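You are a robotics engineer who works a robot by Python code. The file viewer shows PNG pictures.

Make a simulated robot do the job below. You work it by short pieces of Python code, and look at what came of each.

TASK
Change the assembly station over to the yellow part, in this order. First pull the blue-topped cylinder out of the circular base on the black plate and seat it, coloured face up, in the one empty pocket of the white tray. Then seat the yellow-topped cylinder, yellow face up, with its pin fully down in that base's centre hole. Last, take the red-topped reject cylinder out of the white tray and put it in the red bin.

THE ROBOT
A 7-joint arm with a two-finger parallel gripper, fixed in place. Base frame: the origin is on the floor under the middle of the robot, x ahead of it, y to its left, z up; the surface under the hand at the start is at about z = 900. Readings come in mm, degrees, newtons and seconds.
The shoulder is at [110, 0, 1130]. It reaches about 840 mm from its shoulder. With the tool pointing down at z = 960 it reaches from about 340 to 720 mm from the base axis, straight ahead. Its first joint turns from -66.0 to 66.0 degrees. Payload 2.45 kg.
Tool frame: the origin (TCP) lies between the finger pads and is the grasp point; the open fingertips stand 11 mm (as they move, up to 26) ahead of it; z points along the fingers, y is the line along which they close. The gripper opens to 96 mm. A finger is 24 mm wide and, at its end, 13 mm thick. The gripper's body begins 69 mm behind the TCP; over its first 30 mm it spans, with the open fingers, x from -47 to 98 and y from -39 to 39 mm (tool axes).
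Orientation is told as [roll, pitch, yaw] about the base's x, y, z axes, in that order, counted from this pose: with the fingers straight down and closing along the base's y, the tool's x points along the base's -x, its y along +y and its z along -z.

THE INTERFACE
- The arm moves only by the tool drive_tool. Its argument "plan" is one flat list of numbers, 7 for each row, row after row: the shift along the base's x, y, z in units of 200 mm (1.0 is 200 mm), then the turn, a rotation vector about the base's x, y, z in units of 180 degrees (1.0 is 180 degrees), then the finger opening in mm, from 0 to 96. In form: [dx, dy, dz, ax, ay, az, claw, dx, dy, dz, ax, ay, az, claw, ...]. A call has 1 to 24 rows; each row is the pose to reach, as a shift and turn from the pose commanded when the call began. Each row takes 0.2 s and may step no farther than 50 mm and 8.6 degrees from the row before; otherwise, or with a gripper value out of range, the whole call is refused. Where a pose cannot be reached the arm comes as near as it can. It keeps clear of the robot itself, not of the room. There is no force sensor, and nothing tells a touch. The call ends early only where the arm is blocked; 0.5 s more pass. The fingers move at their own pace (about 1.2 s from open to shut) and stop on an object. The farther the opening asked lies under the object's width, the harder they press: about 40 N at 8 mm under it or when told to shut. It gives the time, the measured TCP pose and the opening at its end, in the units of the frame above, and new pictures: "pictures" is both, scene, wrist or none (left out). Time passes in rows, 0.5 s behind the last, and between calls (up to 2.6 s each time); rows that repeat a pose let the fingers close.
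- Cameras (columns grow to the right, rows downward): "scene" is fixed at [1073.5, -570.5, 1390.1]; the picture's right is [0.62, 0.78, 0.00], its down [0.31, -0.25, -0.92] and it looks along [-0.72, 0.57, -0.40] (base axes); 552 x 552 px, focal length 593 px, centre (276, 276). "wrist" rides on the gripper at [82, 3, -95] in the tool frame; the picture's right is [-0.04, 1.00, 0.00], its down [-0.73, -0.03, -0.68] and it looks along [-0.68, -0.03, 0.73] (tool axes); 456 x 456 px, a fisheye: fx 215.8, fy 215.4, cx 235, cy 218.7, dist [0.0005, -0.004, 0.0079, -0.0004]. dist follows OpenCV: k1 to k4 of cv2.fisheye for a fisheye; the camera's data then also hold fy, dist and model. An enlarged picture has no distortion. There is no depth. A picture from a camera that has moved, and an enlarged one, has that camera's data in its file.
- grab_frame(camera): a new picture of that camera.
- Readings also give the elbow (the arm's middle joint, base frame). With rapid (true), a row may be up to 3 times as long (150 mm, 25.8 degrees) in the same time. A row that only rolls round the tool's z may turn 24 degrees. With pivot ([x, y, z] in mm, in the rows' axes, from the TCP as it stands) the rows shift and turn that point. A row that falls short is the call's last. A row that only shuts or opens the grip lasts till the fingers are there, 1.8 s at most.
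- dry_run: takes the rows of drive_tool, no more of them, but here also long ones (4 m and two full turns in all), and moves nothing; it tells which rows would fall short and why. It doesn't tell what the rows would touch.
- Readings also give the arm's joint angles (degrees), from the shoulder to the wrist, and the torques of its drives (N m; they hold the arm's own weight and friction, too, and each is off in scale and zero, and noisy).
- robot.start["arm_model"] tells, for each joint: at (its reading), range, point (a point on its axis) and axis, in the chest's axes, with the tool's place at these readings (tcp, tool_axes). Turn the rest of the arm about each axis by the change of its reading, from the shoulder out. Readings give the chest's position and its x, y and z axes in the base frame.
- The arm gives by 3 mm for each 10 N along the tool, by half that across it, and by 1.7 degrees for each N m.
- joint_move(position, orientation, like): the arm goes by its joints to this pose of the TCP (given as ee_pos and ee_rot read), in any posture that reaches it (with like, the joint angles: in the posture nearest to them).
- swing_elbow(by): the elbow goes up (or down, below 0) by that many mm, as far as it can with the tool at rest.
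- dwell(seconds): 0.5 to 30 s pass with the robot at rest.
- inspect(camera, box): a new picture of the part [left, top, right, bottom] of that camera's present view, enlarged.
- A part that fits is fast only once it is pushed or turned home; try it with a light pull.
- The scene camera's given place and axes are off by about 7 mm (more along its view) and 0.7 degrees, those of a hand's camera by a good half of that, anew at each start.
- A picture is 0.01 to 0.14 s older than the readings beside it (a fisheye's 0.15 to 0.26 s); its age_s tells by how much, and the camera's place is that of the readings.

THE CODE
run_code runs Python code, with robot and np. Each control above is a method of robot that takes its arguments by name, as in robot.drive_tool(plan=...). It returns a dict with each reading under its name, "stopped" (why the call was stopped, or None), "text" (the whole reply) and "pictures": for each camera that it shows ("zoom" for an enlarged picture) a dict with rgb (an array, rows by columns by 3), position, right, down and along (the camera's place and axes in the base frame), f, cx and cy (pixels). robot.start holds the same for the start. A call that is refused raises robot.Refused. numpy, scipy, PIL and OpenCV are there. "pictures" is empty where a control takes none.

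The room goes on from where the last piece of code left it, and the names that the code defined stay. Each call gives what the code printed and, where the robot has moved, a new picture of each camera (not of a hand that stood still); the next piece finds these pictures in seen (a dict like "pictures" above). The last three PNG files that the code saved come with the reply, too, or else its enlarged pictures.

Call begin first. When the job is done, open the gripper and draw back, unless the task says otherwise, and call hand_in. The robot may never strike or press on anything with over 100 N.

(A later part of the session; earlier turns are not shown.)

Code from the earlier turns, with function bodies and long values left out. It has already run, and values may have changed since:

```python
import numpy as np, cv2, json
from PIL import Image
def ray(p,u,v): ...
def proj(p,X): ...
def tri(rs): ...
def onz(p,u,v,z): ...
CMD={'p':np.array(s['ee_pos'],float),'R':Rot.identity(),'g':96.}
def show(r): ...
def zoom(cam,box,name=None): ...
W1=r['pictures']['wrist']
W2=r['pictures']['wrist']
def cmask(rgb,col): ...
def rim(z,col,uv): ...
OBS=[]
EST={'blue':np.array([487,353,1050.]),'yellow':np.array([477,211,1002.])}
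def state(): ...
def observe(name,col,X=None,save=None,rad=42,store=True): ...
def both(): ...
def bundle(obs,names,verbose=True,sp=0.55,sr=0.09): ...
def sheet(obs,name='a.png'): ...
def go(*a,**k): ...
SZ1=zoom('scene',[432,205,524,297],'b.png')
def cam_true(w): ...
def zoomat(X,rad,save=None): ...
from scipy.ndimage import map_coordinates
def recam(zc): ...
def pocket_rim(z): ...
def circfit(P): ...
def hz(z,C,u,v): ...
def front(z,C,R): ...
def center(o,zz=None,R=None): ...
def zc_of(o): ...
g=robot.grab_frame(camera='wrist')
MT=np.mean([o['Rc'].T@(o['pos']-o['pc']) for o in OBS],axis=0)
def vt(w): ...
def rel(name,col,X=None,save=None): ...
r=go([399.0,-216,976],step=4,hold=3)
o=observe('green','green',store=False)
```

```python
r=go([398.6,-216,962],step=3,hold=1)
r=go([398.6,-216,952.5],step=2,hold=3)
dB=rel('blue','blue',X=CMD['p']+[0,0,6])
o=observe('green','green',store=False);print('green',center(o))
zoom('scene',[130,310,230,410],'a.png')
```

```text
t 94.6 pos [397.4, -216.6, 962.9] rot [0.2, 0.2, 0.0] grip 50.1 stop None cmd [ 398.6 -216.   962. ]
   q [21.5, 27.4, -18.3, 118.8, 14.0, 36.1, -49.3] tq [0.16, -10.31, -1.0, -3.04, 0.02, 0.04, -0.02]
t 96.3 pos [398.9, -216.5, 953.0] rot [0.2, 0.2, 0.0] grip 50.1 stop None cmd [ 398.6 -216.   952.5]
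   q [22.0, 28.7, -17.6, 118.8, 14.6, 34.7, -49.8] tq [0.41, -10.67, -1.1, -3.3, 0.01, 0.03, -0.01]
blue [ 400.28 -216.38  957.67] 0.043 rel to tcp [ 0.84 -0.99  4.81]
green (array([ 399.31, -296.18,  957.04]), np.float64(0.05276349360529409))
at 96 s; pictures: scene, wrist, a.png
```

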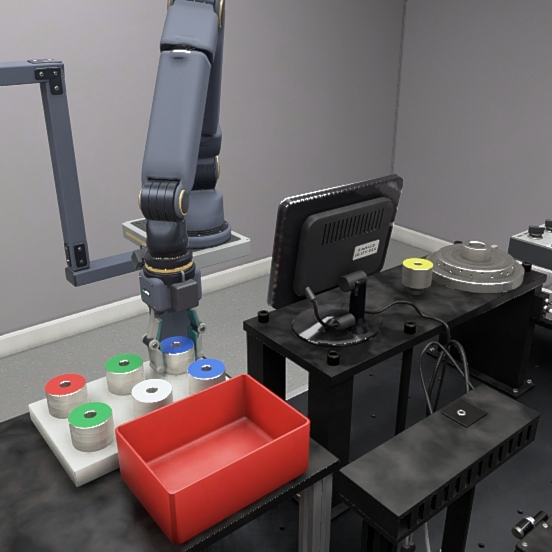

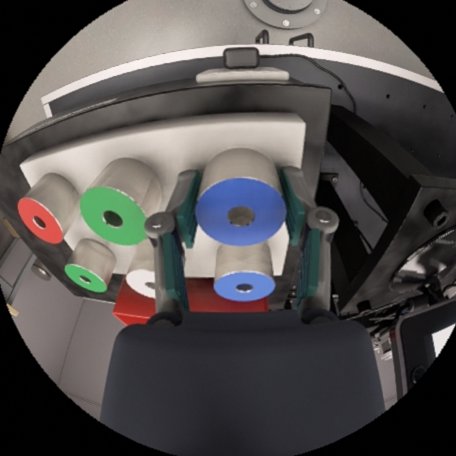

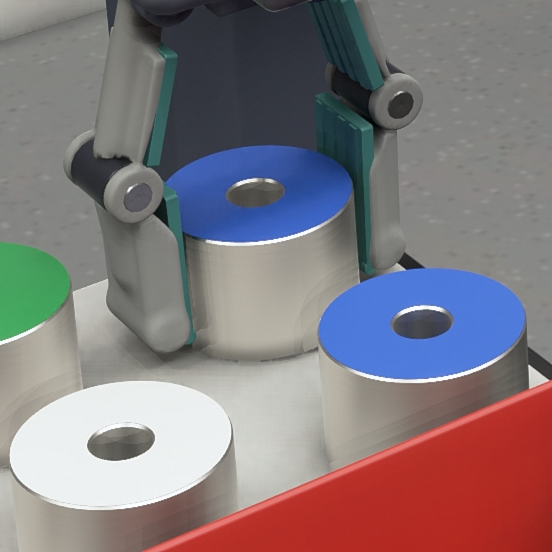

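```python
r=go([398.6,-216,951.5],step=1,hold=2)
r=go(g=62,hold=2)
r=go([398.6,-216,1000],step=10)
r=go([398.6,-230,1050],step=20,hold=3)
EST['nblue']=np.array([399,-216,958.])
for k,c in [('nblue','blue'),('green','green')]:
    o=observe(k,c,store=False);print(k,center(o))
zoom('scene',[130,310,230,410],'a.png')
```

```text
t 97.0 pos [399.9, -214.4, 953.5] rot [0.1, 0.1, 0.0] grip 50.1 stop None cmd [ 398.6 -216.   951.5]
   q [21.9, 28.8, -17.6, 118.8, 14.6, 34.6, -49.6] tq [0.52, -8.71, -0.52, -2.75, 0.13, 0.21, 0.0]
t 98.2 pos [399.9, -214.7, 952.5] rot [0.1, 0.1, 0.0] grip 62.3 stop None cmd [ 398.6 -216.   951.5]
   q [21.9, 28.9, -17.6, 118.9, 14.7, 34.4, -49.7] tq [0.6, -9.69, -0.97, -2.74, -0.01, 0.06, -0.03]
t 99.7 pos [399.3, -215.1, 999.8] rot [0.0, 0.1, 0.0] grip 62.3 stop None cmd [ 398.6 -216.  1000. ]
   q [19.6, 22.3, -20.0, 117.1, 10.9, 42.4, -46.4] tq [0.18, -9.44, -1.22, -3.4, -0.05, 0.13, 0.01]
t 100.9 pos [399.7, -228.5, 1051.5] rot [0.1, 0.1, 0.0] grip 62.3 stop None cmd [ 398.6 -230.  1050. ]
   q [19.9, 17.7, -21.7, 111.6, 8.0, 52.3, -45.5] tq [0.35, -8.27, -0.87, -3.85, 0.0, 0.02, -0.04]
nblue (array([ 401.54, -215.35,  958.27]), np.float64(0.015461952985276639))
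green (array([ 399.7 , -295.45,  957.45]), np.float64(0.01920980310687881))
at 101 s; pictures: scene, wrist, a.png
```

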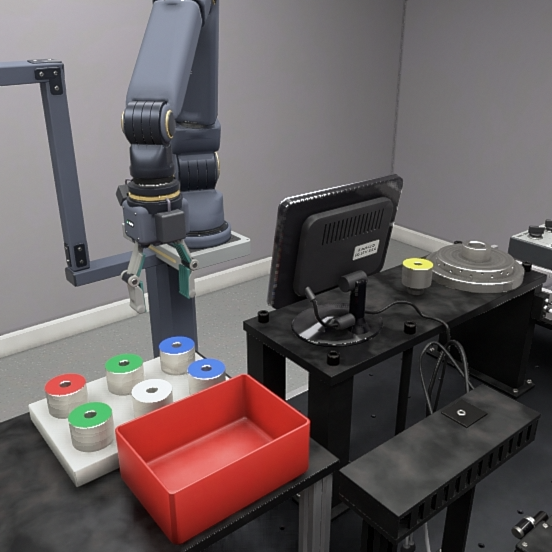

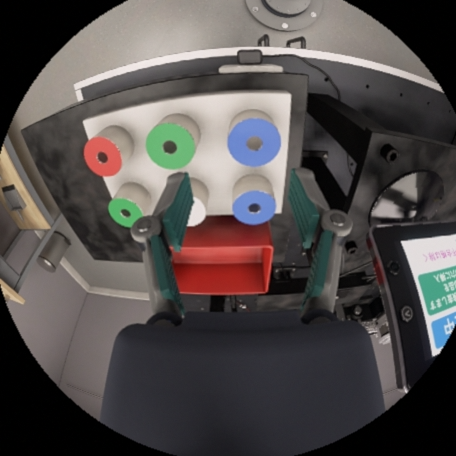

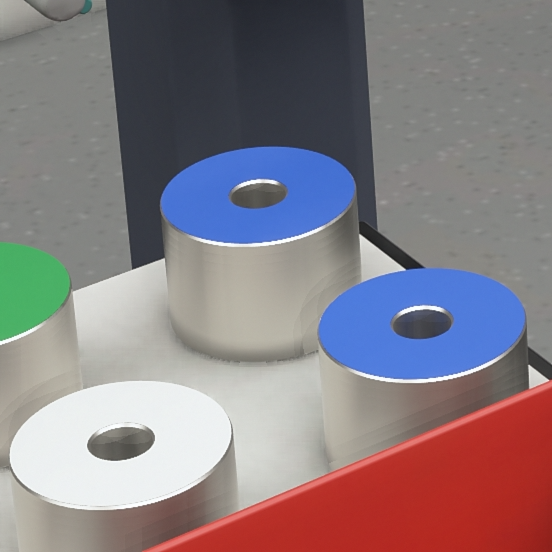

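```python
go([398,-230,1160],hold=1);go([400,-220,1265],hold=1);go([410,280,1265],hold=1)
r=go([450,260,1230],hold=3)
ZM1=zoomat(np.array([470,130,1100.]),110,'c.png')
go([520,350,1150]);r=go([560,350,1080],step=20,hold=3)
EST['hole']=np.array([498.7,349.4,1007.])
H1=zoomat(EST['hole'],30,'a.png')
r=go([498.7,349.4,1080],step=20,hold=3)
H2=zoomat(EST['hole'],30,'b.png')
```

```text
t 102.2 pos [397.0, -227.0, 1161.4] rot [0.0, 0.1, 0.0] grip 62.3 stop None cmd [ 398. -230. 1160.]
   q [18.4, 9.2, -22.5, 99.7, 3.5, 71.9, -41.8] tq [0.38, -7.29, -0.66, -4.79, 0.06, 0.15, -0.05]
!! deviation [-1.   3.   1.4] [0.  0.1 0. ] time: 102.2
ee_pos: [397.0, -227.0, 1161.4]
ee_rot: [0.0, 0.1, 0.0]
gripper_width: 62.3
joint angles: [18.4, 9.2, -22.5, 99.7, 3.5, 71.9, -41.8]
joint torques: [0.38, -7.29, -0.66, -4.79, 0.06, 0.15, -0.05]
elbow: [177.8, -32.6, 1444.9]
joints allow a turn about the tool's z of: [220.0, -130.0]
ches
t 103.6 pos [400.4, -217.9, 1265.7] rot [0.0, 0.1, 0.0] grip 62.3 stop None cmd [ 400. -220. 1265.]
   q [17.7, 7.4, -21.9, 81.5, 2.6, 91.7, -39.4] tq [0.74, -7.01, -0.64, -4.49, 0.03, -0.02, -0.08]
t 107.1 pos [411.6, 281.3, 1264.6] rot [0.0, 0.1, 0.0] grip 62.3 stop None cmd [ 410.  280. 1265.]
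   q [-28.2, 17.4, 20.9, 69.0, -6.0, 94.9, 47.7] tq [0.93, -10.18, 0.4, -4.5, 0.1, -0.02, -0.06]
t 108.2 pos [450.9, 260.6, 1229.5] rot [0.1, 0.1, 0.0] grip 62.3 stop None cmd [ 450.  260. 1230.]
   q [-24.1, 19.9, 19.1, 72.0, -6.2, 89.3, 42.2] tq [0.21, -10.89, 0.31, -4.44, -0.02, 0.04, 0.01]
t 109.6 pos [521.5, 352.0, 1150.3] rot [0.0, 0.2, 0.0] grip 62.3 stop None cmd [ 520.  350. 1150.]
   q [-33.4, 44.7, 17.3, 46.7, -12.0, 90.1, 45.9] tq [0.81, -14.86, 0.83, -4.35, 0.08, -0.04, -0.03]
t 111.3 pos [560.7, 351.4, 1080.0] rot [0.1, 0.1, 0.0] grip 62.3 stop None cmd [ 560.  350. 1080.]
   q [-31.9, 53.3, 16.1, 44.1, -12.8, 84.0, 43.0] tq [0.47, -15.95, 0.57, -4.43, 0.01, 0.0, 0.0]
t 112.8 pos [499.3, 349.8, 1081.2] rot [0.1, 0.1, 0.0] grip 62.3 stop None cmd [ 498.7  349.4 1080. ]
   q [-32.7, 41.5, 16.8, 66.1, -11.3, 74.1, 48.6] tq [0.51, -13.56, 0.97, -4.67, 0.03, 0.07, -0.01]
at 113 s; pictures: scene, wrist, c.png, a.png, b.png
```

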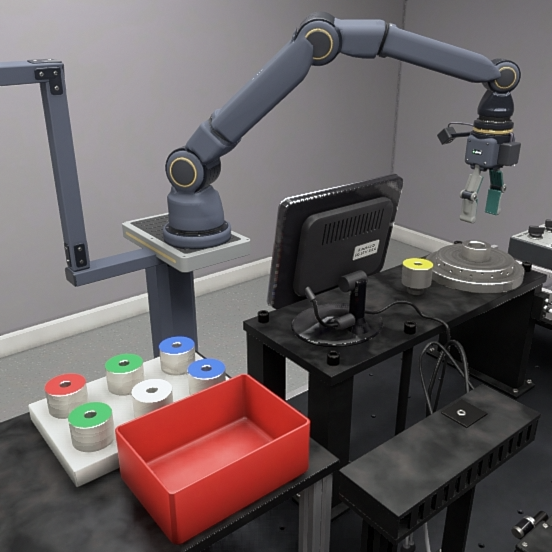

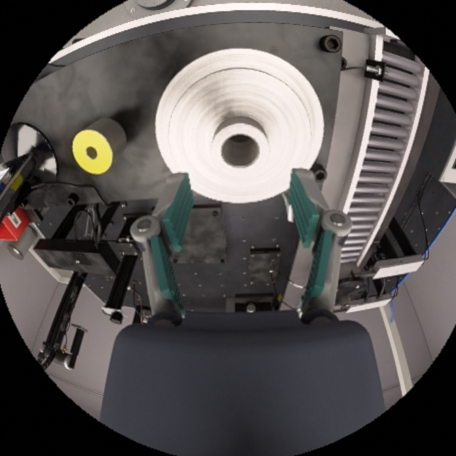

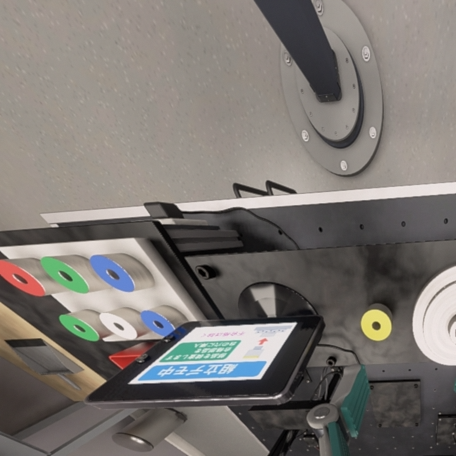

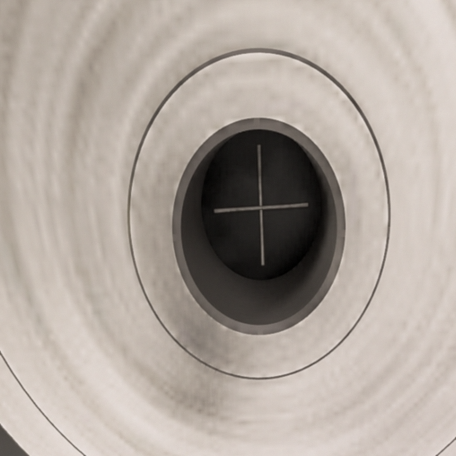

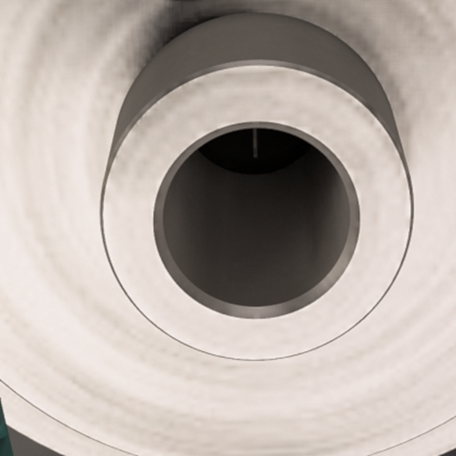

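```python
def corr(w):
    z=dict(w);pc,M,Rc=cam_true(w);z['position']=pc
    for k in ('right','down','along'): z[k]=M@w[k]
    return z
print('top',tri([ray(corr(W1),300,208),ray(corr(W2),123,224),ray(ZM1,293,401)]))
print('bot',tri([ray(corr(W1),266,139),ray(corr(W2),151,149),ray(ZM1,322,318)]))
def edge_circle(z,C,R,sign,span=1.2,ang=None):
    g=cv2.GaussianBlur(z['rgb'].astype(np.float32).mean(2),(0,0),0.7);out=[]
    for a in (np.linspace(0,2*np.pi,72,endpoint=False) if ang is None else ang):
        t=np.linspace(-span,span,49);P=C+np.outer(R+t,[np.cos(a),np.sin(a),0]);uv=proj(z,P)-0.5
        v=map_coordinates(g,[uv[:,1],uv[:,0]],order=1);dv=sign*np.diff(v)
        if dv.max()<1.0: continue
        k=np.argmax(dv);w=np.clip(dv-dv.max()*0.5,0,None)*(abs(np.arange(48)-k)<6)
        tt=((t[:-1]+t[1:])/2*w).sum()/w.sum();out.append(C+(R+tt)*np.array([np.cos(a),np.sin(a),0]))
    return np.array(out)
for H in (H1,H2):
    P=edge_circle(H,EST['hole'],16,1,span=2.5);print(circfit(P),H['pos'])
print(onz(H2,163,220,1005.5),onz(H2,350,214,1005.5))
print(robot.dry_run(plan=[*(np.array([484.3,203.8,997])-CMD['p'])/200,0,0,0,62])['text'])
```

```text
top (array([ 500.23,  124.95, 1165.72]), [0.4, 5.0, 4.8])
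bot (array([480.27, 102.04, 969.35]), [4.5, 1.5, 3.2])
(array([497.98, 350.6 ]), np.float64(16.56963733744644), np.float64(0.011164423143040442)) [ 560.7  351.4 1080. ]
(array([499.23, 349.47]), np.float64(16.434525374318138), np.float64(0.2677818983751783)) [ 499.3  349.8 1081.2]
[ 498.22  334.52 1005.5 ] [ 498.58  364.43 1005.5 ]
every row is in reach
at 113 s; pictures: scene, wrist
```

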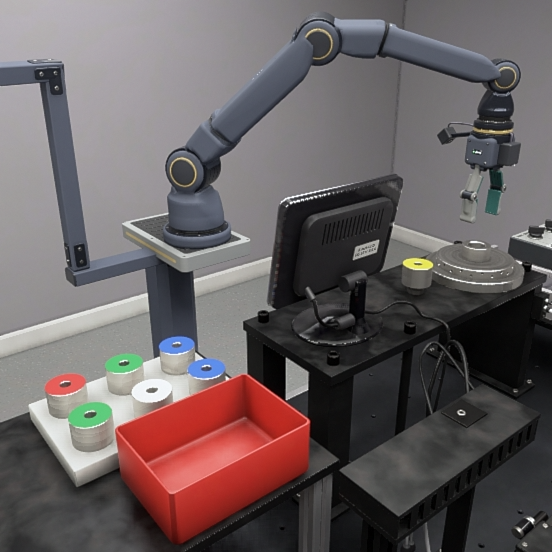

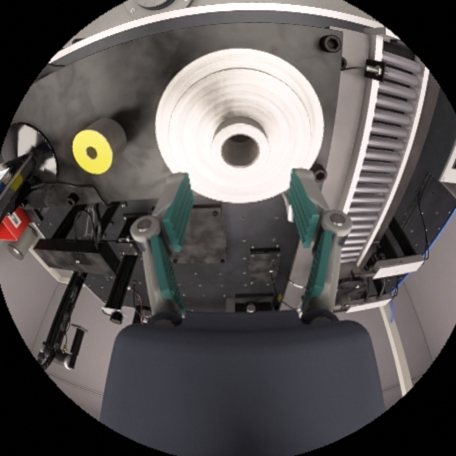

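```python
r=go([486,240,1065],g=64,step=20,hold=1)
r=go([484.3,204,1045],step=10,hold=3)
d=rel('yellow','yellow',save='b.png')
zoom('scene',[330,80,530,310],'a.png')
```

```text
t 114.4 pos [485.9, 240.3, 1065.2] rot [0.3, 0.0, 0.0] grip 64.5 stop None cmd [ 486.  240. 1065.]
   q [-20.5, 28.2, 16.4, 91.9, -8.4, 60.9, 39.1] tq [0.11, -10.57, 0.43, -4.57, -0.04, 0.11, 0.01]
t 116.1 pos [484.8, 206.5, 1045.4] rot [0.2, 0.1, 0.0] grip 64.5 stop None cmd [ 484.3  204.  1045. ]
   q [-16.7, 26.7, 15.6, 98.4, -8.1, 56.0, 35.3] tq [0.28, -10.54, 0.73, -4.29, -0.03, 0.12, 0.01]
yellow [ 484.98  202.66 1002.18] 0.01 rel to tcp [ -0.2   -2.23 -43.51]
at 116 s; pictures: scene, wrist, b.png, a.png
```

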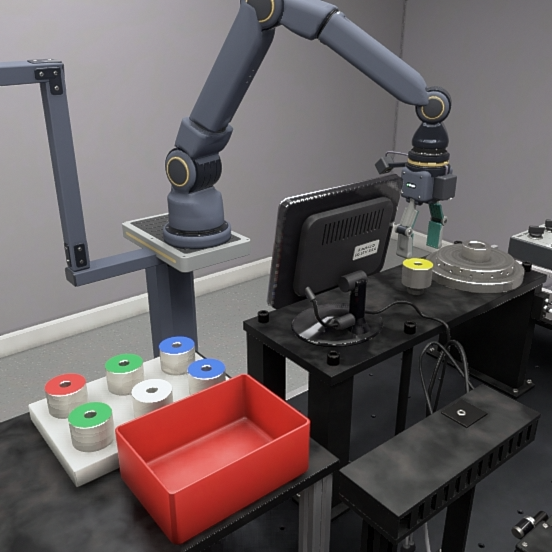

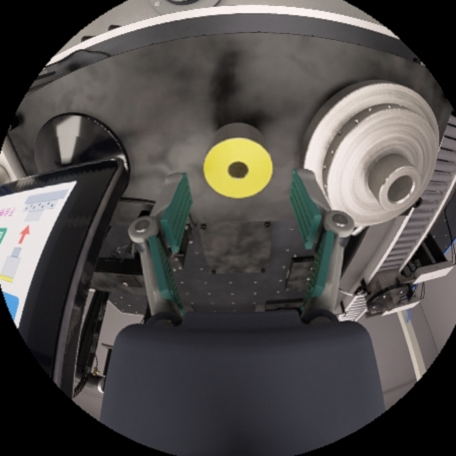

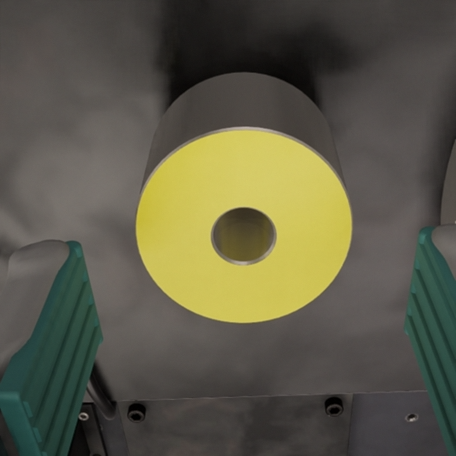

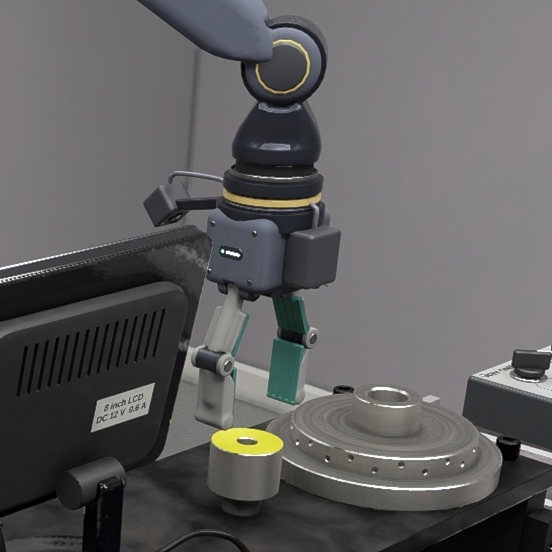

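```python
r=go([484.3,203.2,1015],step=8)
r=go([484.3,203.2,997],step=4,hold=3)
d=rel('yellow','yellow',save='b.png')
zoom('scene',[330,110,530,310],'a.png')
```

```text
t 117.2 pos [484.6, 204.2, 1015.7] rot [0.1, 0.1, 0.0] grip 64.5 stop None cmd [ 484.3  203.2 1015. ]
   q [-17.2, 29.4, 14.9, 100.7, -9.1, 51.1, 36.0] tq [0.35, -11.4, 0.52, -3.78, 0.01, -0.02, -0.05]
t 118.9 pos [484.3, 204.3, 998.1] rot [0.2, 0.1, 0.0] grip 64.5 stop None cmd [484.3 203.2 997. ]
   q [-17.6, 31.2, 14.4, 101.7, -9.7, 48.3, 36.5] tq [0.34, -11.33, 0.59, -3.77, 0.0, 0.06, 0.0]
yellow [ 484.37  202.73 1003.15] 0.028 rel to tcp [ 0.07 -1.41  4.74]
at 119 s; pictures: scene, wrist, b.png, a.png
```

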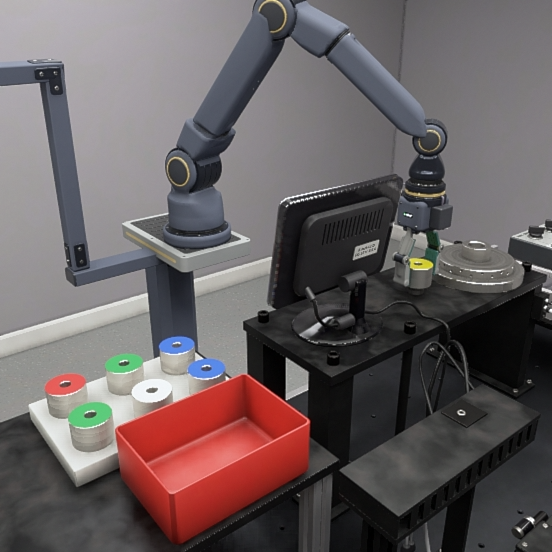

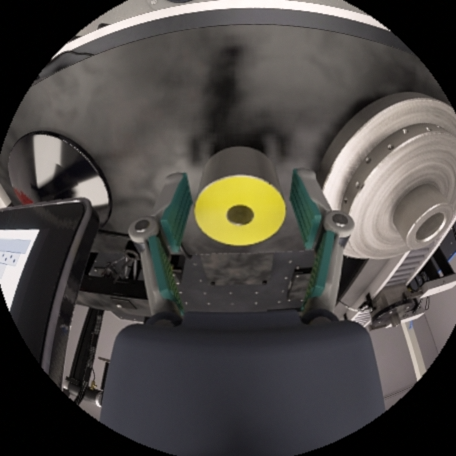

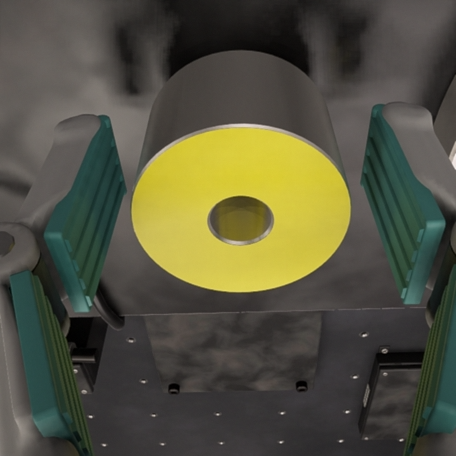

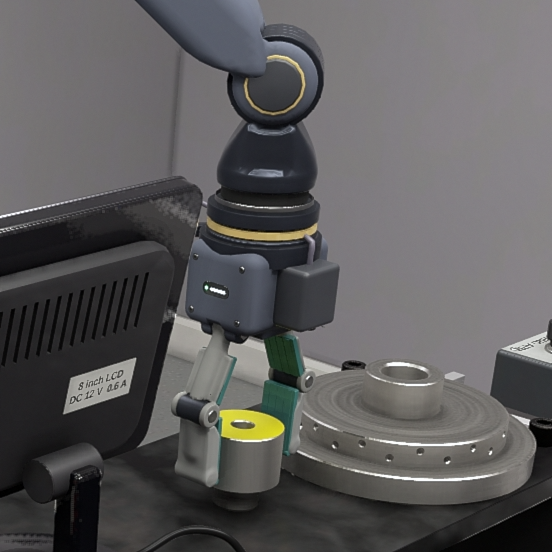

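```python
r=go(g=54,hold=1)
r=go(g=36,hold=3)
d=rel('yellow','yellow')
r=go([484.3,204,1020],step=6)
r=go([486,215,1095],step=15,hold=1)
d=rel('yellow','yellow',X=CMD['p']+[0,0,5])
r=go([498.3,350.2,1095],step=20,hold=3)
d=rel('yellow','yellow',X=CMD['p']+[0,0,5])
H3=zoomat(EST['hole'],35,'b.png')
zoom('scene',[432,175,524,267],'a.png')
```

```text
t 119.9 pos [484.3, 204.3, 998.2] rot [0.2, 0.1, 0.0] grip 53.2 stop None cmd [484.3 203.2 997. ]
   q [-17.6, 31.2, 14.4, 101.7, -9.7, 48.3, 36.4] tq [0.31, -11.03, 0.64, -3.86, 0.04, 0.06, -0.04]
t 121.5 pos [484.3, 204.2, 998.3] rot [0.2, 0.1, 0.0] grip 50.1 stop None cmd [484.3 203.2 997. ]
   q [-17.6, 31.2, 14.4, 101.7, -9.7, 48.3, 36.4] tq [0.2, -10.95, 0.77, -3.71, 0.08, -0.03, -0.03]
yellow [ 484.37  203.08 1003.06] 0.023 rel to tcp [-0.03 -0.86  4.45]
t 122.6 pos [485.2, 203.9, 1020.1] rot [0.2, 0.1, 0.0] grip 50.1 stop None cmd [ 484.3  204.  1020. ]
   q [-17.2, 28.9, 14.9, 100.3, -8.8, 51.9, 35.8] tq [0.45, -11.31, 0.57, -4.69, 0.02, 0.11, -0.02]
t 124.2 pos [486.9, 216.7, 1096.1] rot [0.2, 0.1, 0.0] grip 50.1 stop None cmd [ 486.  215. 1095.]
   q [-17.9, 24.1, 15.9, 92.0, -6.8, 64.9, 35.4] tq [0.33, -11.55, 0.47, -4.58, 0.04, -0.02, 0.0]
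yellow [ 487.05  216.08 1100.56] 0.017 rel to tcp [-0.06 -0.86  4.55]
t 126.3 pos [498.8, 351.8, 1095.5] rot [0.0, 0.2, 0.0] grip 50.1 stop None cmd [ 498.3  350.2 1095. ]
   q [-33.6, 41.1, 15.8, 63.8, -10.5, 76.6, 48.1] tq [0.47, -15.17, 0.86, -4.87, 0.05, 0.05, -0.05]
yellow [ 499.55  350.73 1099.73] 0.023 rel to tcp [ 0.05 -0.89  4.39]
at 126 s; pictures: scene, wrist, b.png, a.png
```

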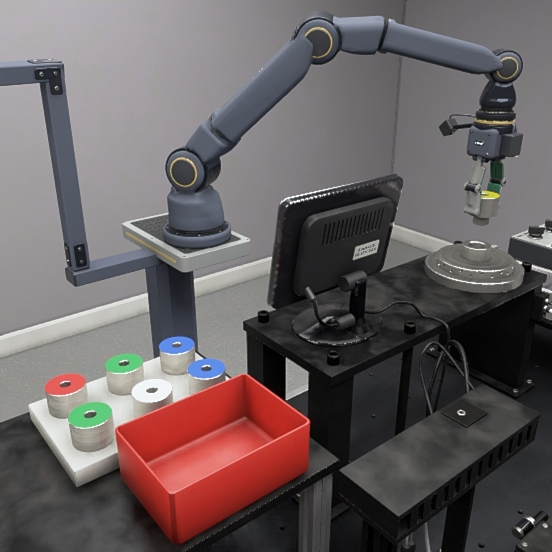

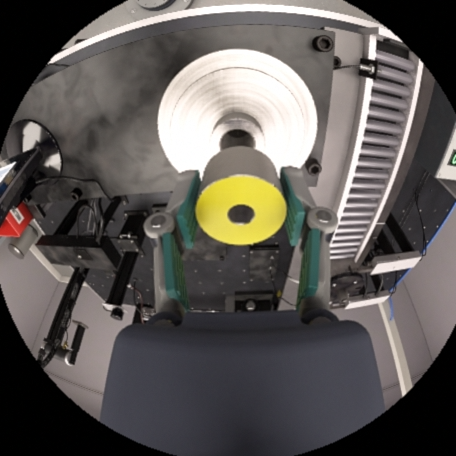

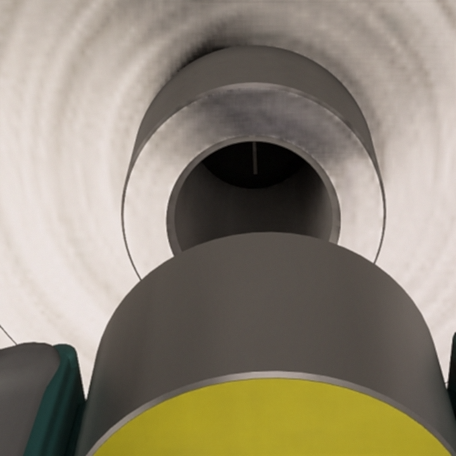

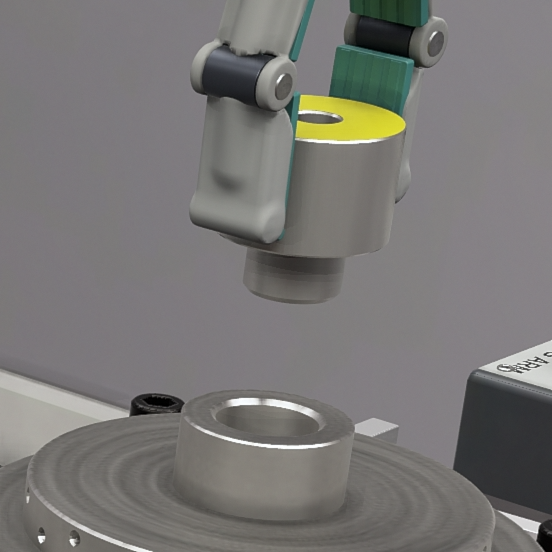

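```python
r=go([498.2,349.5,1072],step=6)
r=go([498.2,349.5,1059],step=3,hold=3)
d=rel('yellow','yellow',X=CMD['p']+[0,0,5])
H4=zoomat(EST['hole'],35,'b.png')
SZ3=zoom('scene',[432,185,524,277],'a.png')
im=SZ3['rgb'].copy()
for R,zz in ((25,1007),):
    pass
def overlay(z,circles,name):
    im=cv2.resize(z['rgb'],None,fx=2,fy=2,interpolation=cv2.INTER_CUBIC)
    for C,R,col in circles:
        a=np.linspace(0,2*np.pi,60,endpoint=False)
        for q in proj(z,C+R*np.c_[np.cos(a),np.sin(a),0*a]): cv2.circle(im,(int(q[0]*2),int(q[1]*2)),2,col,-1)
    Image.fromarray(im).save(name)
Cy=vt(H4['w'])+d
overlay(H4,[(Cy,25,(255,0,0)),(Cy-[0,0,35],25,(255,0,0)),(np.r_[Cy[:2],1007],25,(0,255,0)),(np.r_[Cy[:2],983.5],25,(0,255,255))],'b.png')
```

```text
t 127.5 pos [499.6, 350.7, 1072.2] rot [0.0, 0.2, 0.0] grip 50.1 stop None cmd [ 498.2  349.5 1072. ]
   q [-33.5, 41.9, 15.5, 66.9, -10.7, 72.7, 48.4] tq [0.49, -14.83, 0.79, -4.84, 0.02, 0.0, -0.02]
t 129.2 pos [497.3, 351.8, 1059.3] rot [0.0, 0.2, 0.0] grip 50.1 stop None cmd [ 498.2  349.5 1059. ]
   q [-33.5, 42.5, 15.3, 68.4, -10.8, 70.6, 48.6] tq [0.5, -15.12, 0.73, -5.07, 0.03, 0.08, -0.05]
yellow [ 499.01  351.46 1063.82] 0.02 rel to tcp [ 0.04 -0.9   4.41]
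at 129 s; pictures: scene, wrist, a.png, b.png
```

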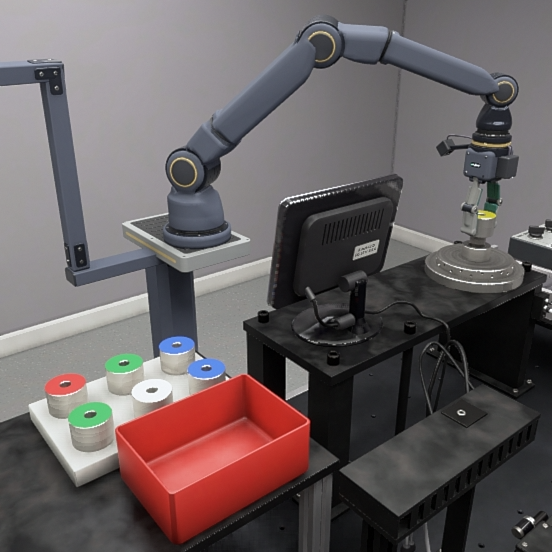

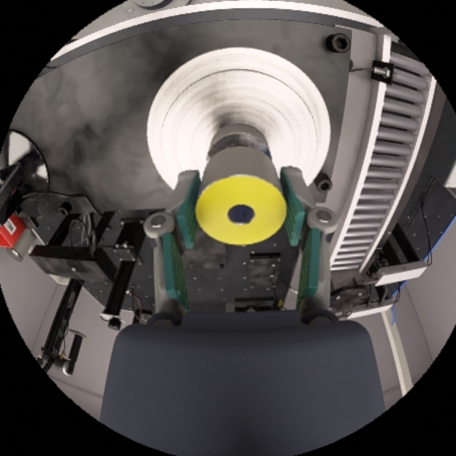

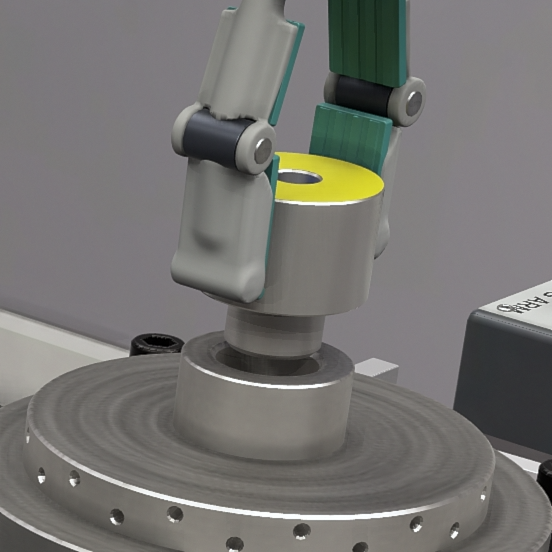

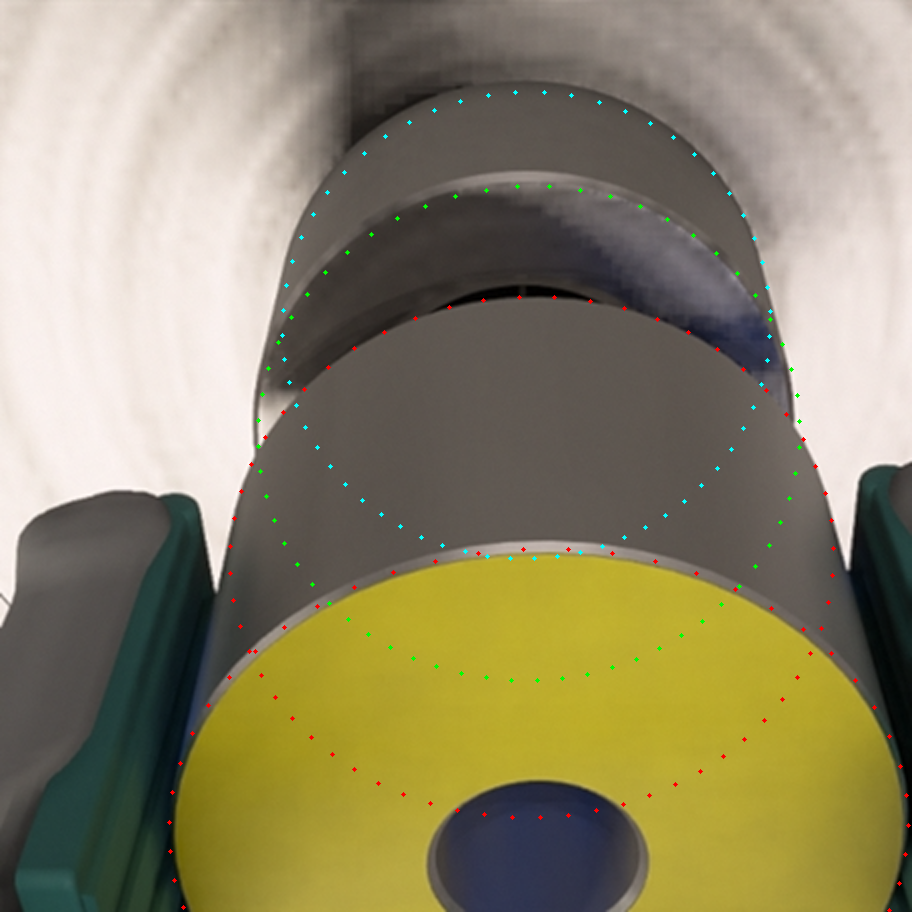

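```python
r=go([497.7,349.2,1054],step=1.5,hold=1)
r=go([497.7,349.2,1047],step=1.5,hold=3)
d=rel('yellow','yellow',X=CMD['p']+[0,0,5])
H4=zoomat(EST['hole'],35)
SZ3=zoom('scene',[432,185,524,277],'a.png')
Cy=vt(H4['w'])+d
overlay(H4,[(Cy,25,(255,0,0)),(Cy-[0,0,35],25,(255,0,0)),(np.r_[Cy[:2],1007],25,(0,255,0)),(np.r_[Cy[:2],983.5],25,(0,255,255))],'b.png')
```

```text
t 130.5 pos [499.0, 349.6, 1055.0] rot [0.0, 0.2, 0.0] grip 50.1 stop None cmd [ 497.7  349.2 1054. ]
   q [-33.4, 42.6, 15.3, 69.1, -10.8, 69.8, 48.6] tq [0.32, -14.55, 0.76, -4.72, 0.02, -0.01, -0.03]
t 132.2 pos [499.3, 350.2, 1047.0] rot [-0.1, 0.0, -0.1] grip 50.1 stop None cmd [ 497.7  349.2 1047. ]
   q [-33.6, 43.1, 15.1, 69.7, -11.0, 68.7, 48.9] tq [-0.5, -15.37, 1.64, -5.04, 0.48, -0.04, -0.05]
yellow [ 498.15  349.71 1050.23] 0.042 rel to tcp [ 0.06 -0.87  4.4 ]
at 132 s; pictures: scene, wrist, a.png, b.png
```

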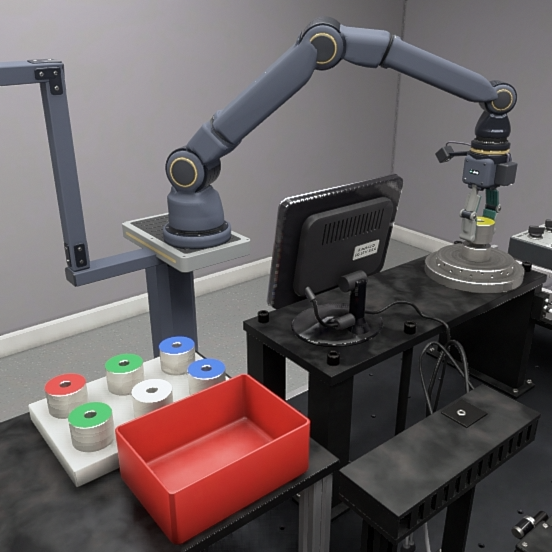

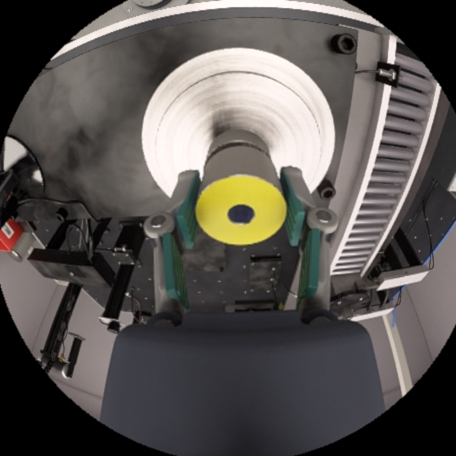

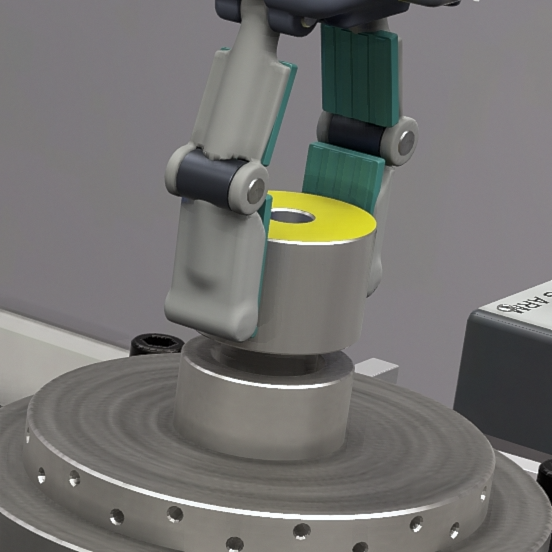

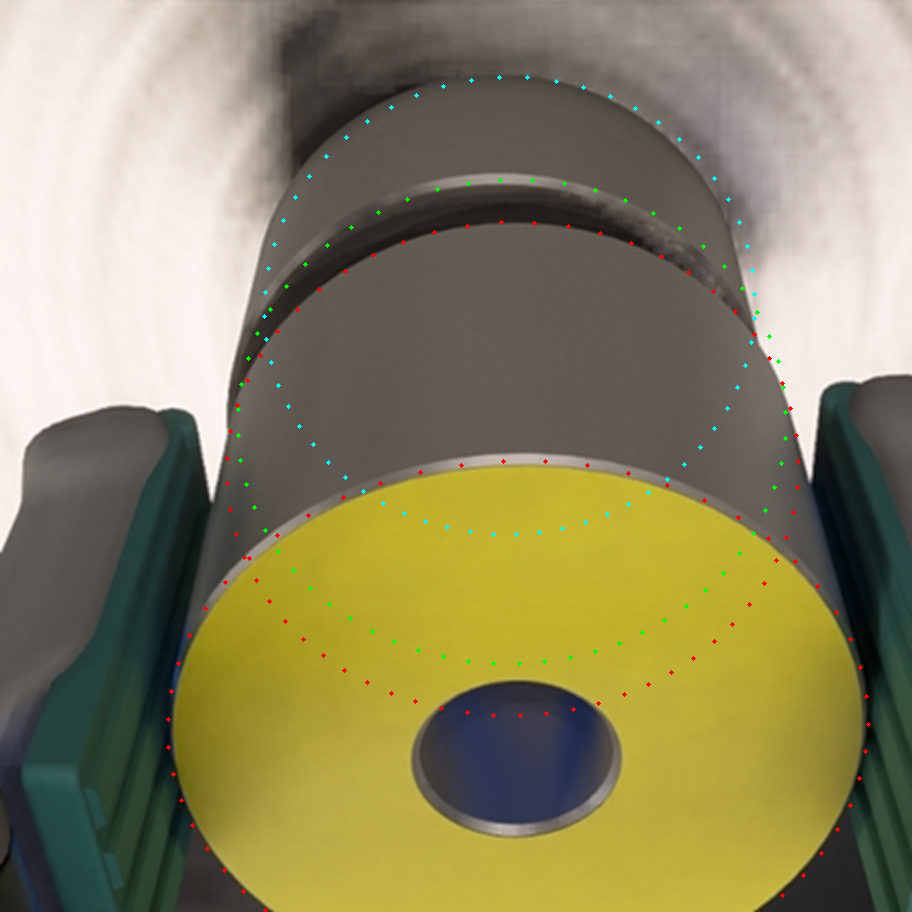

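```python
r=go([497.9,348.6,1036.3],step=1.5,hold=3)
d=rel('yellow','yellow',X=CMD['p']+[0,0,5],save='b.png')
SZ3=zoom('scene',[432,185,524,277],'a.png')
```

```text
t 134.5 pos [498.5, 349.4, 1037.1] rot [0.2, 0.1, 0.0] grip 50.1 stop None cmd [ 497.9  348.6 1036.3]
   q [-33.3, 43.3, 15.1, 71.3, -11.0, 66.7, 48.8] tq [0.29, -13.75, 0.83, -3.65, 0.15, 0.62, -0.02]
yellow [ 497.18  348.7  1042.39] 0.018 rel to tcp [-0.02 -0.86  4.48]
at 135 s; pictures: scene, wrist, b.png, a.png
```

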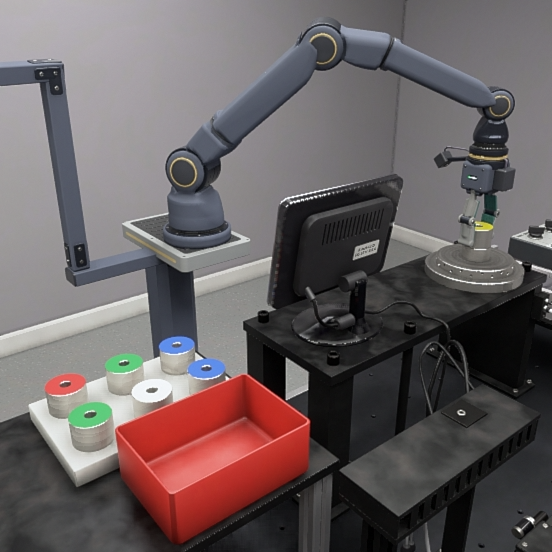

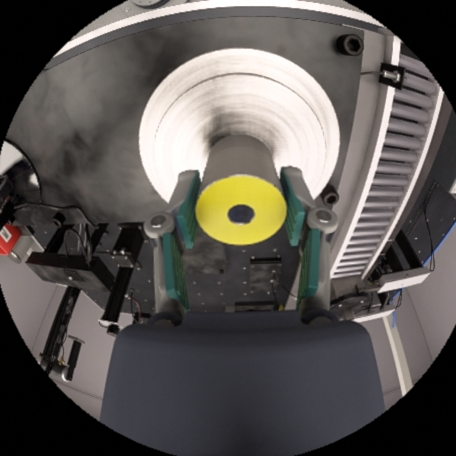

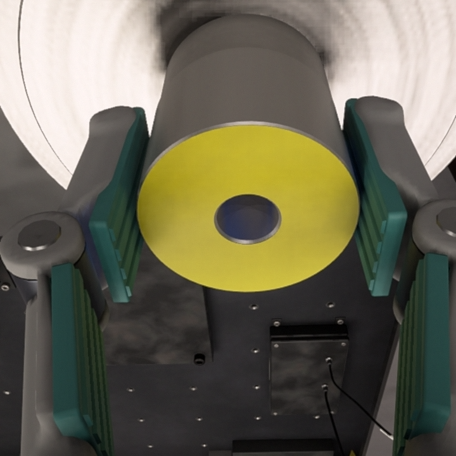

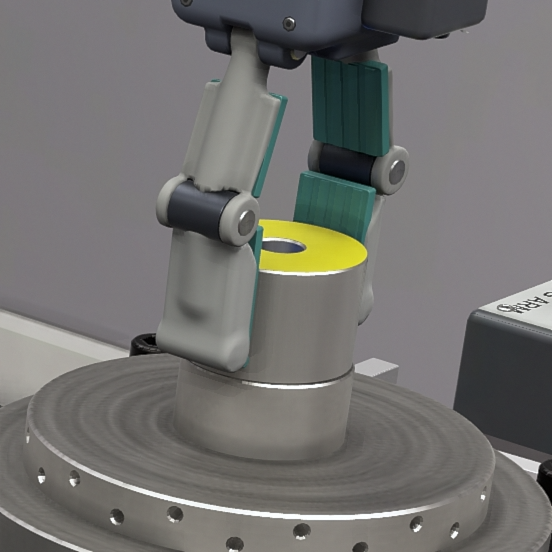

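```python
r=go([498.3,348.8,1036.3],hold=1)
r=go(g=66,hold=2)
r=go([498.5,349.2,1090],step=10,hold=3)
EST['nyellow']=np.array([498.7,349.4,1042.])
o=observe('nyellow','yellow',store=False,save='b.png');print(center(o))
SZ4=zoom('scene',[432,205,524,297])
Image.fromarray(np.hstack([SZ1['rgb'],SZ4['rgb']])).save('a.png')
```

```text
t 135.0 pos [498.5, 349.5, 1037.1] rot [0.1, 0.1, 0.0] grip 50.1 stop None cmd [ 498.3  348.8 1036.3]
   q [-33.4, 43.3, 15.0, 71.1, -11.0, 66.9, 48.8] tq [0.16, -13.61, 0.72, -4.13, 0.05, 0.22, -0.04]
t 136.4 pos [499.1, 349.5, 1036.5] rot [0.1, 0.1, 0.0] grip 66.3 stop None cmd [ 498.3  348.8 1036.3]
   q [-33.3, 43.4, 15.0, 71.1, -11.0, 66.8, 48.7] tq [0.43, -13.95, 0.79, -4.42, 0.0, 0.04, -0.05]
t 138.3 pos [499.1, 349.8, 1090.8] rot [0.1, 0.1, 0.0] grip 66.3 stop None cmd [ 498.5  349.2 1090. ]
   q [-33.6, 40.8, 15.3, 65.3, -10.1, 75.2, 47.9] tq [0.37, -13.23, 0.75, -4.62, 0.01, 0.05, -0.01]
(array([ 498.78,  348.13, 1041.74]), np.float64(0.014710057709267588))
at 138 s; pictures: scene, wrist, b.png, a.png
```

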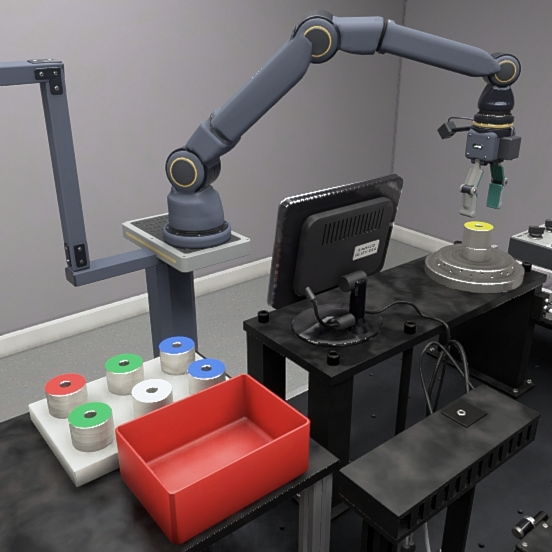

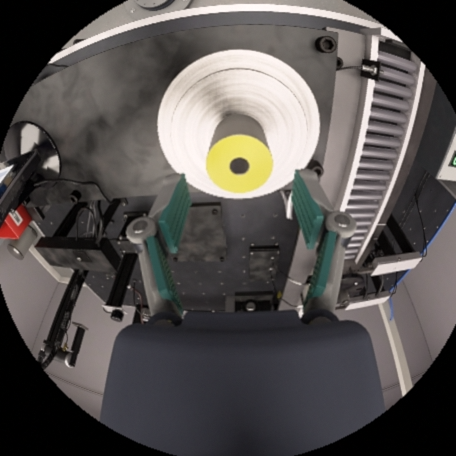

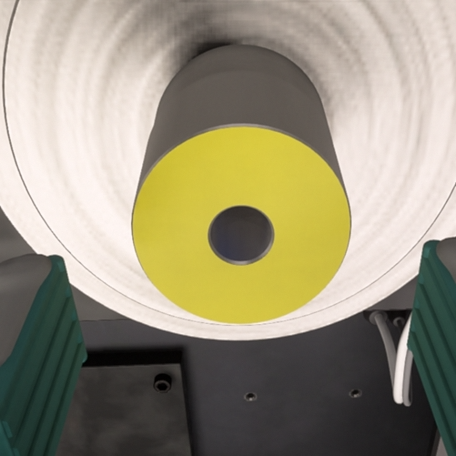

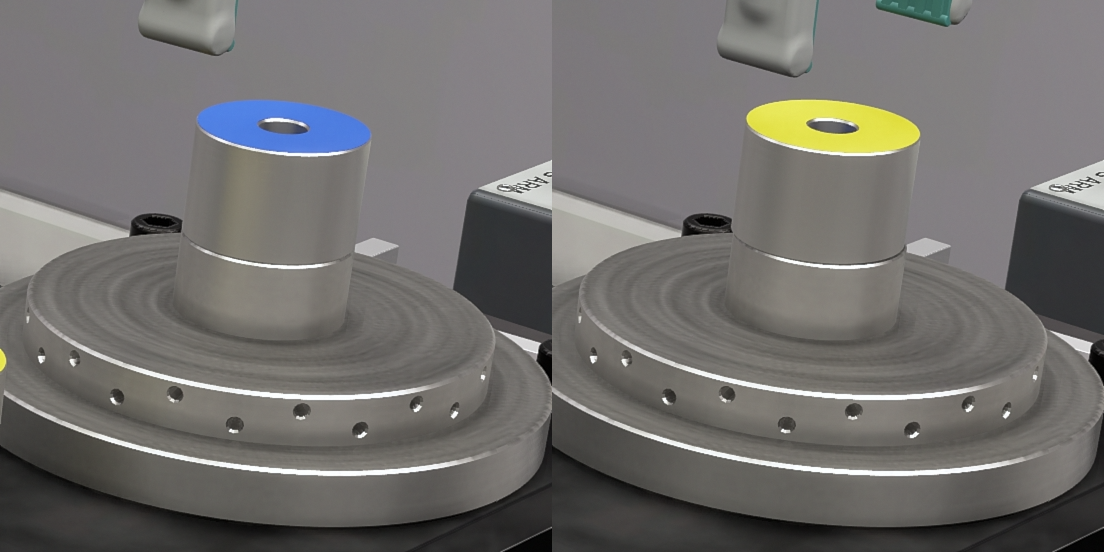

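```python
go([490,345,1160],hold=1);go([410,300,1265],hold=1);go([410,-230,1265],hold=1)
r=go([480,-285,1130],hold=3)
B1=zoomat(np.array([600,-280,940.]),130,'a.png')
r=go([600,-285,1100],hold=3)
B2=zoomat(np.array([600,-280,940.]),120,'b.png')
```

```text
t 139.4 pos [490.5, 346.1, 1161.9] rot [0.2, 0.1, 0.0] grip 66.3 stop None cmd [ 490.  345. 1160.]
   q [-34.3, 37.5, 15.6, 57.1, -9.2, 86.4, 47.4] tq [-0.08, -12.83, 0.38, -4.98, 0.01, 0.16, -0.04]
t 140.7 pos [412.3, 302.4, 1265.5] rot [0.2, 0.1, 0.0] grip 66.3 stop None cmd [ 410.  300. 1265.]
   q [-33.6, 19.9, 17.0, 65.0, -5.6, 95.8, 49.1] tq [0.03, -9.67, 0.14, -4.81, 0.01, 0.17, -0.04]
!! deviation [2.3 2.4 0.5] [ 0.2  0.1 -0. ] time: 140.7
ee_pos: [412.3, 302.4, 1265.5]
ee_rot: [0.2, 0.1, 0.0]
gripper_width: 66.3
joint angles: [-33.6, 19.9, 17.0, 65.0, -5.6, 95.8, 49.1]
joint torques: [0.03, -9.67, 0.14, -4.81, 0.01, 0.17, -0.04]
elbow: [218.4, 79.4, 1424.0]
joints allow a turn about the tool's z of: [130.0, -250.0]
chest 
t 144.3 pos [411.0, -228.2, 1265.4] rot [0.3, 0.2, 0.0] grip 66.3 stop None cmd [ 410. -230. 1265.]
   q [17.2, 10.6, -24.7, 77.9, 4.5, 92.7, -41.3] tq [0.04, -8.54, -0.4, -4.49, -0.07, -0.03, -0.01]
t 146.0 pos [478.7, -282.6, 1133.3] rot [0.1, 0.1, 0.0] grip 66.3 stop None cmd [ 480. -285. 1130.]
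   q [22.2, 28.8, -22.8, 78.6, 11.1, 75.0, -45.4] tq [0.28, -11.94, -1.42, -4.31, -0.02, -0.03, 0.0]
!! deviation [-1.3  2.4  3.3] [ 0.1  0.1 -0. ] time: 146.0
ee_pos: [478.7, -282.6, 1133.3]
ee_rot: [0.1, 0.1, 0.0]
gripper_width: 66.3
joint angles: [22.2, 28.8, -22.8, 78.6, 11.1, 75.0, -45.4]
joint torques: [0.28, -11.94, -1.42, -4.31, -0.02, -0.03, 0.0]
elbow: [271.2, -78.3, 1398.0]
joints allow a turn about the tool's z of: [250.0, -140.0]
c
t 147.5 pos [603.4, -281.9, 1100.7] rot [0.2, 0.2, 0.0] grip 66.3 stop None cmd [ 600. -285. 1100.]
   q [23.1, 52.5, -19.0, 41.9, 15.0, 87.4, -35.7] tq [0.26, -15.76, -1.17, -4.28, 0.01, -0.02, -0.07]
!! deviation [3.4 3.1 0.7] [ 0.2  0.2 -0. ] time: 147.5
ee_pos: [603.4, -281.9, 1100.7]
ee_rot: [0.2, 0.2, 0.0]
gripper_width: 66.3
joint angles: [23.1, 52.5, -19.0, 41.9, 15.0, 87.4, -35.7]
joint torques: [0.26, -15.76, -1.17, -4.28, 0.01, -0.02, -0.07]
elbow: [355.8, -115.7, 1304.4]
joints allow a turn about the tool's z of: [220.0, -150.0]
at 148 s; pictures: scene, wrist, a.png, b.png
```

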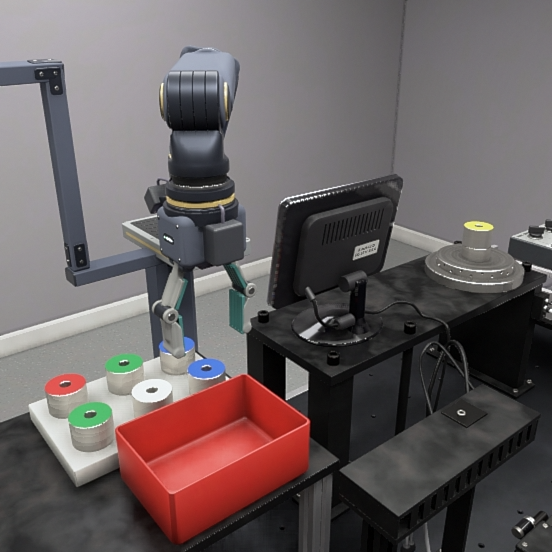

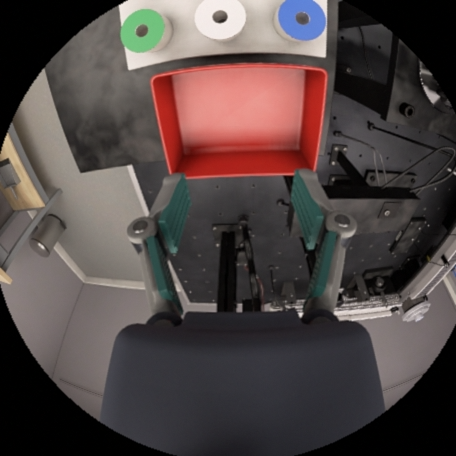

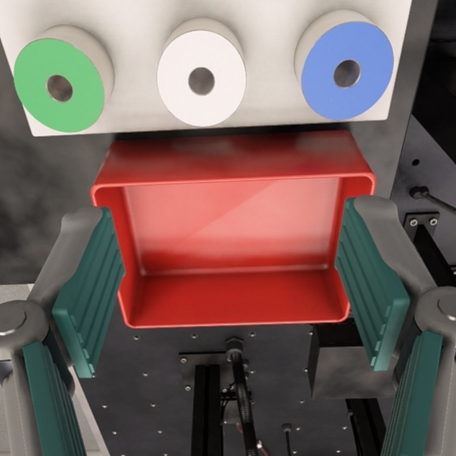

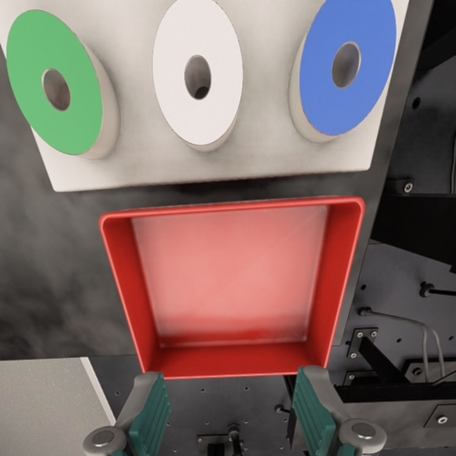

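```python
for n,a,b in [('rim nl',(92,186),(100,215)),('rim nr',(374,174),(364,197)),('floor fl',(141,275),(160,346)),('floor fr',(334,268),(306,341)),('tray corner l',(33,135),(54,191)),('tray r',(387,119),(370,169))]:
    print(n,*tri([ray(B1,*a),ray(B2,*b)]))
print(onz(B1,127,327,968),onz(B1,349,320,968))
go([480,-330,1090],g=64);r=go([398.6,-376,1040],step=25,hold=1)
r=go([398.6,-376.2,1000],step=10,hold=3)
d=rel('red','red')
r=go(CMD['p']+[d[0]*0.7,(d[1]+0.9)*0.7,-47],step=6,hold=3)
d=rel('red','red',save='b.png')
zoom('scene',[10,320,130,440],'a.png')
```

```text
rim nl [ 531.09 -366.2   972.51] [0.2, 0.2]
rim nr [ 530.89 -194.78  973.4 ] [0.4, 0.4]
floor fl [ 649.47 -363.07  914.03] [0.0, 0.0]
floor fr [ 656.54 -192.03  904.29] [3.0, 3.0]
tray corner l [ 516.81 -414.22  923.71] [0.3, 0.3]
tray r [ 517.08 -176.23  924.84] [0.0, 0.0]
[ 660.4  -369.51  968.  ] [ 660.66 -188.53  968.  ]
t 148.9 pos [481.5, -328.0, 1090.8] rot [-0.1, 0.2, 0.0] grip 63.5 stop None cmd [ 480. -330. 1090.]
   q [28.8, 35.9, -20.5, 74.9, 12.3, 71.4, -49.7] tq [0.33, -12.22, -1.35, -4.74, -0.06, 0.13, 0.03]
t 150.4 pos [397.4, -373.9, 1041.7] rot [0.0, 0.1, 0.1] grip 63.5 stop None cmd [ 398.6 -376.  1040. ]
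   q [38.4, 34.9, -20.6, 86.8, 13.1, 60.7, -62.1] tq [-0.17, -12.42, -1.68, -4.23, -0.09, 0.03, 0.01]
t 152.1 pos [399.4, -375.8, 1000.8] rot [-0.1, 0.2, 0.0] grip 63.5 stop None cmd [ 398.6 -376.2 1000. ]
   q [37.9, 38.7, -21.3, 89.1, 15.8, 55.2, -64.0] tq [0.29, -12.86, -1.63, -4.01, -0.02, 0.05, -0.02]
red [ 398.8  -375.28  958.18] 0.021 rel to tcp [  0.5   -0.73 -42.56]
t 154.4 pos [401.2, -375.3, 953.6] rot [-0.1, 0.2, 0.0] grip 63.5 stop None cmd [ 398.95 -376.08  953.  ]
   q [38.9, 43.5, -19.5, 90.7, 17.4, 48.8, -65.0] tq [0.41, -13.03, -1.54, -3.51, 0.0, -0.01, -0.03]
red [ 398.59 -375.47  958.72] 0.021 rel to tcp [-1.22 -1.18  4.77]
at 154 s; pictures: scene, wrist, b.png, a.png
```

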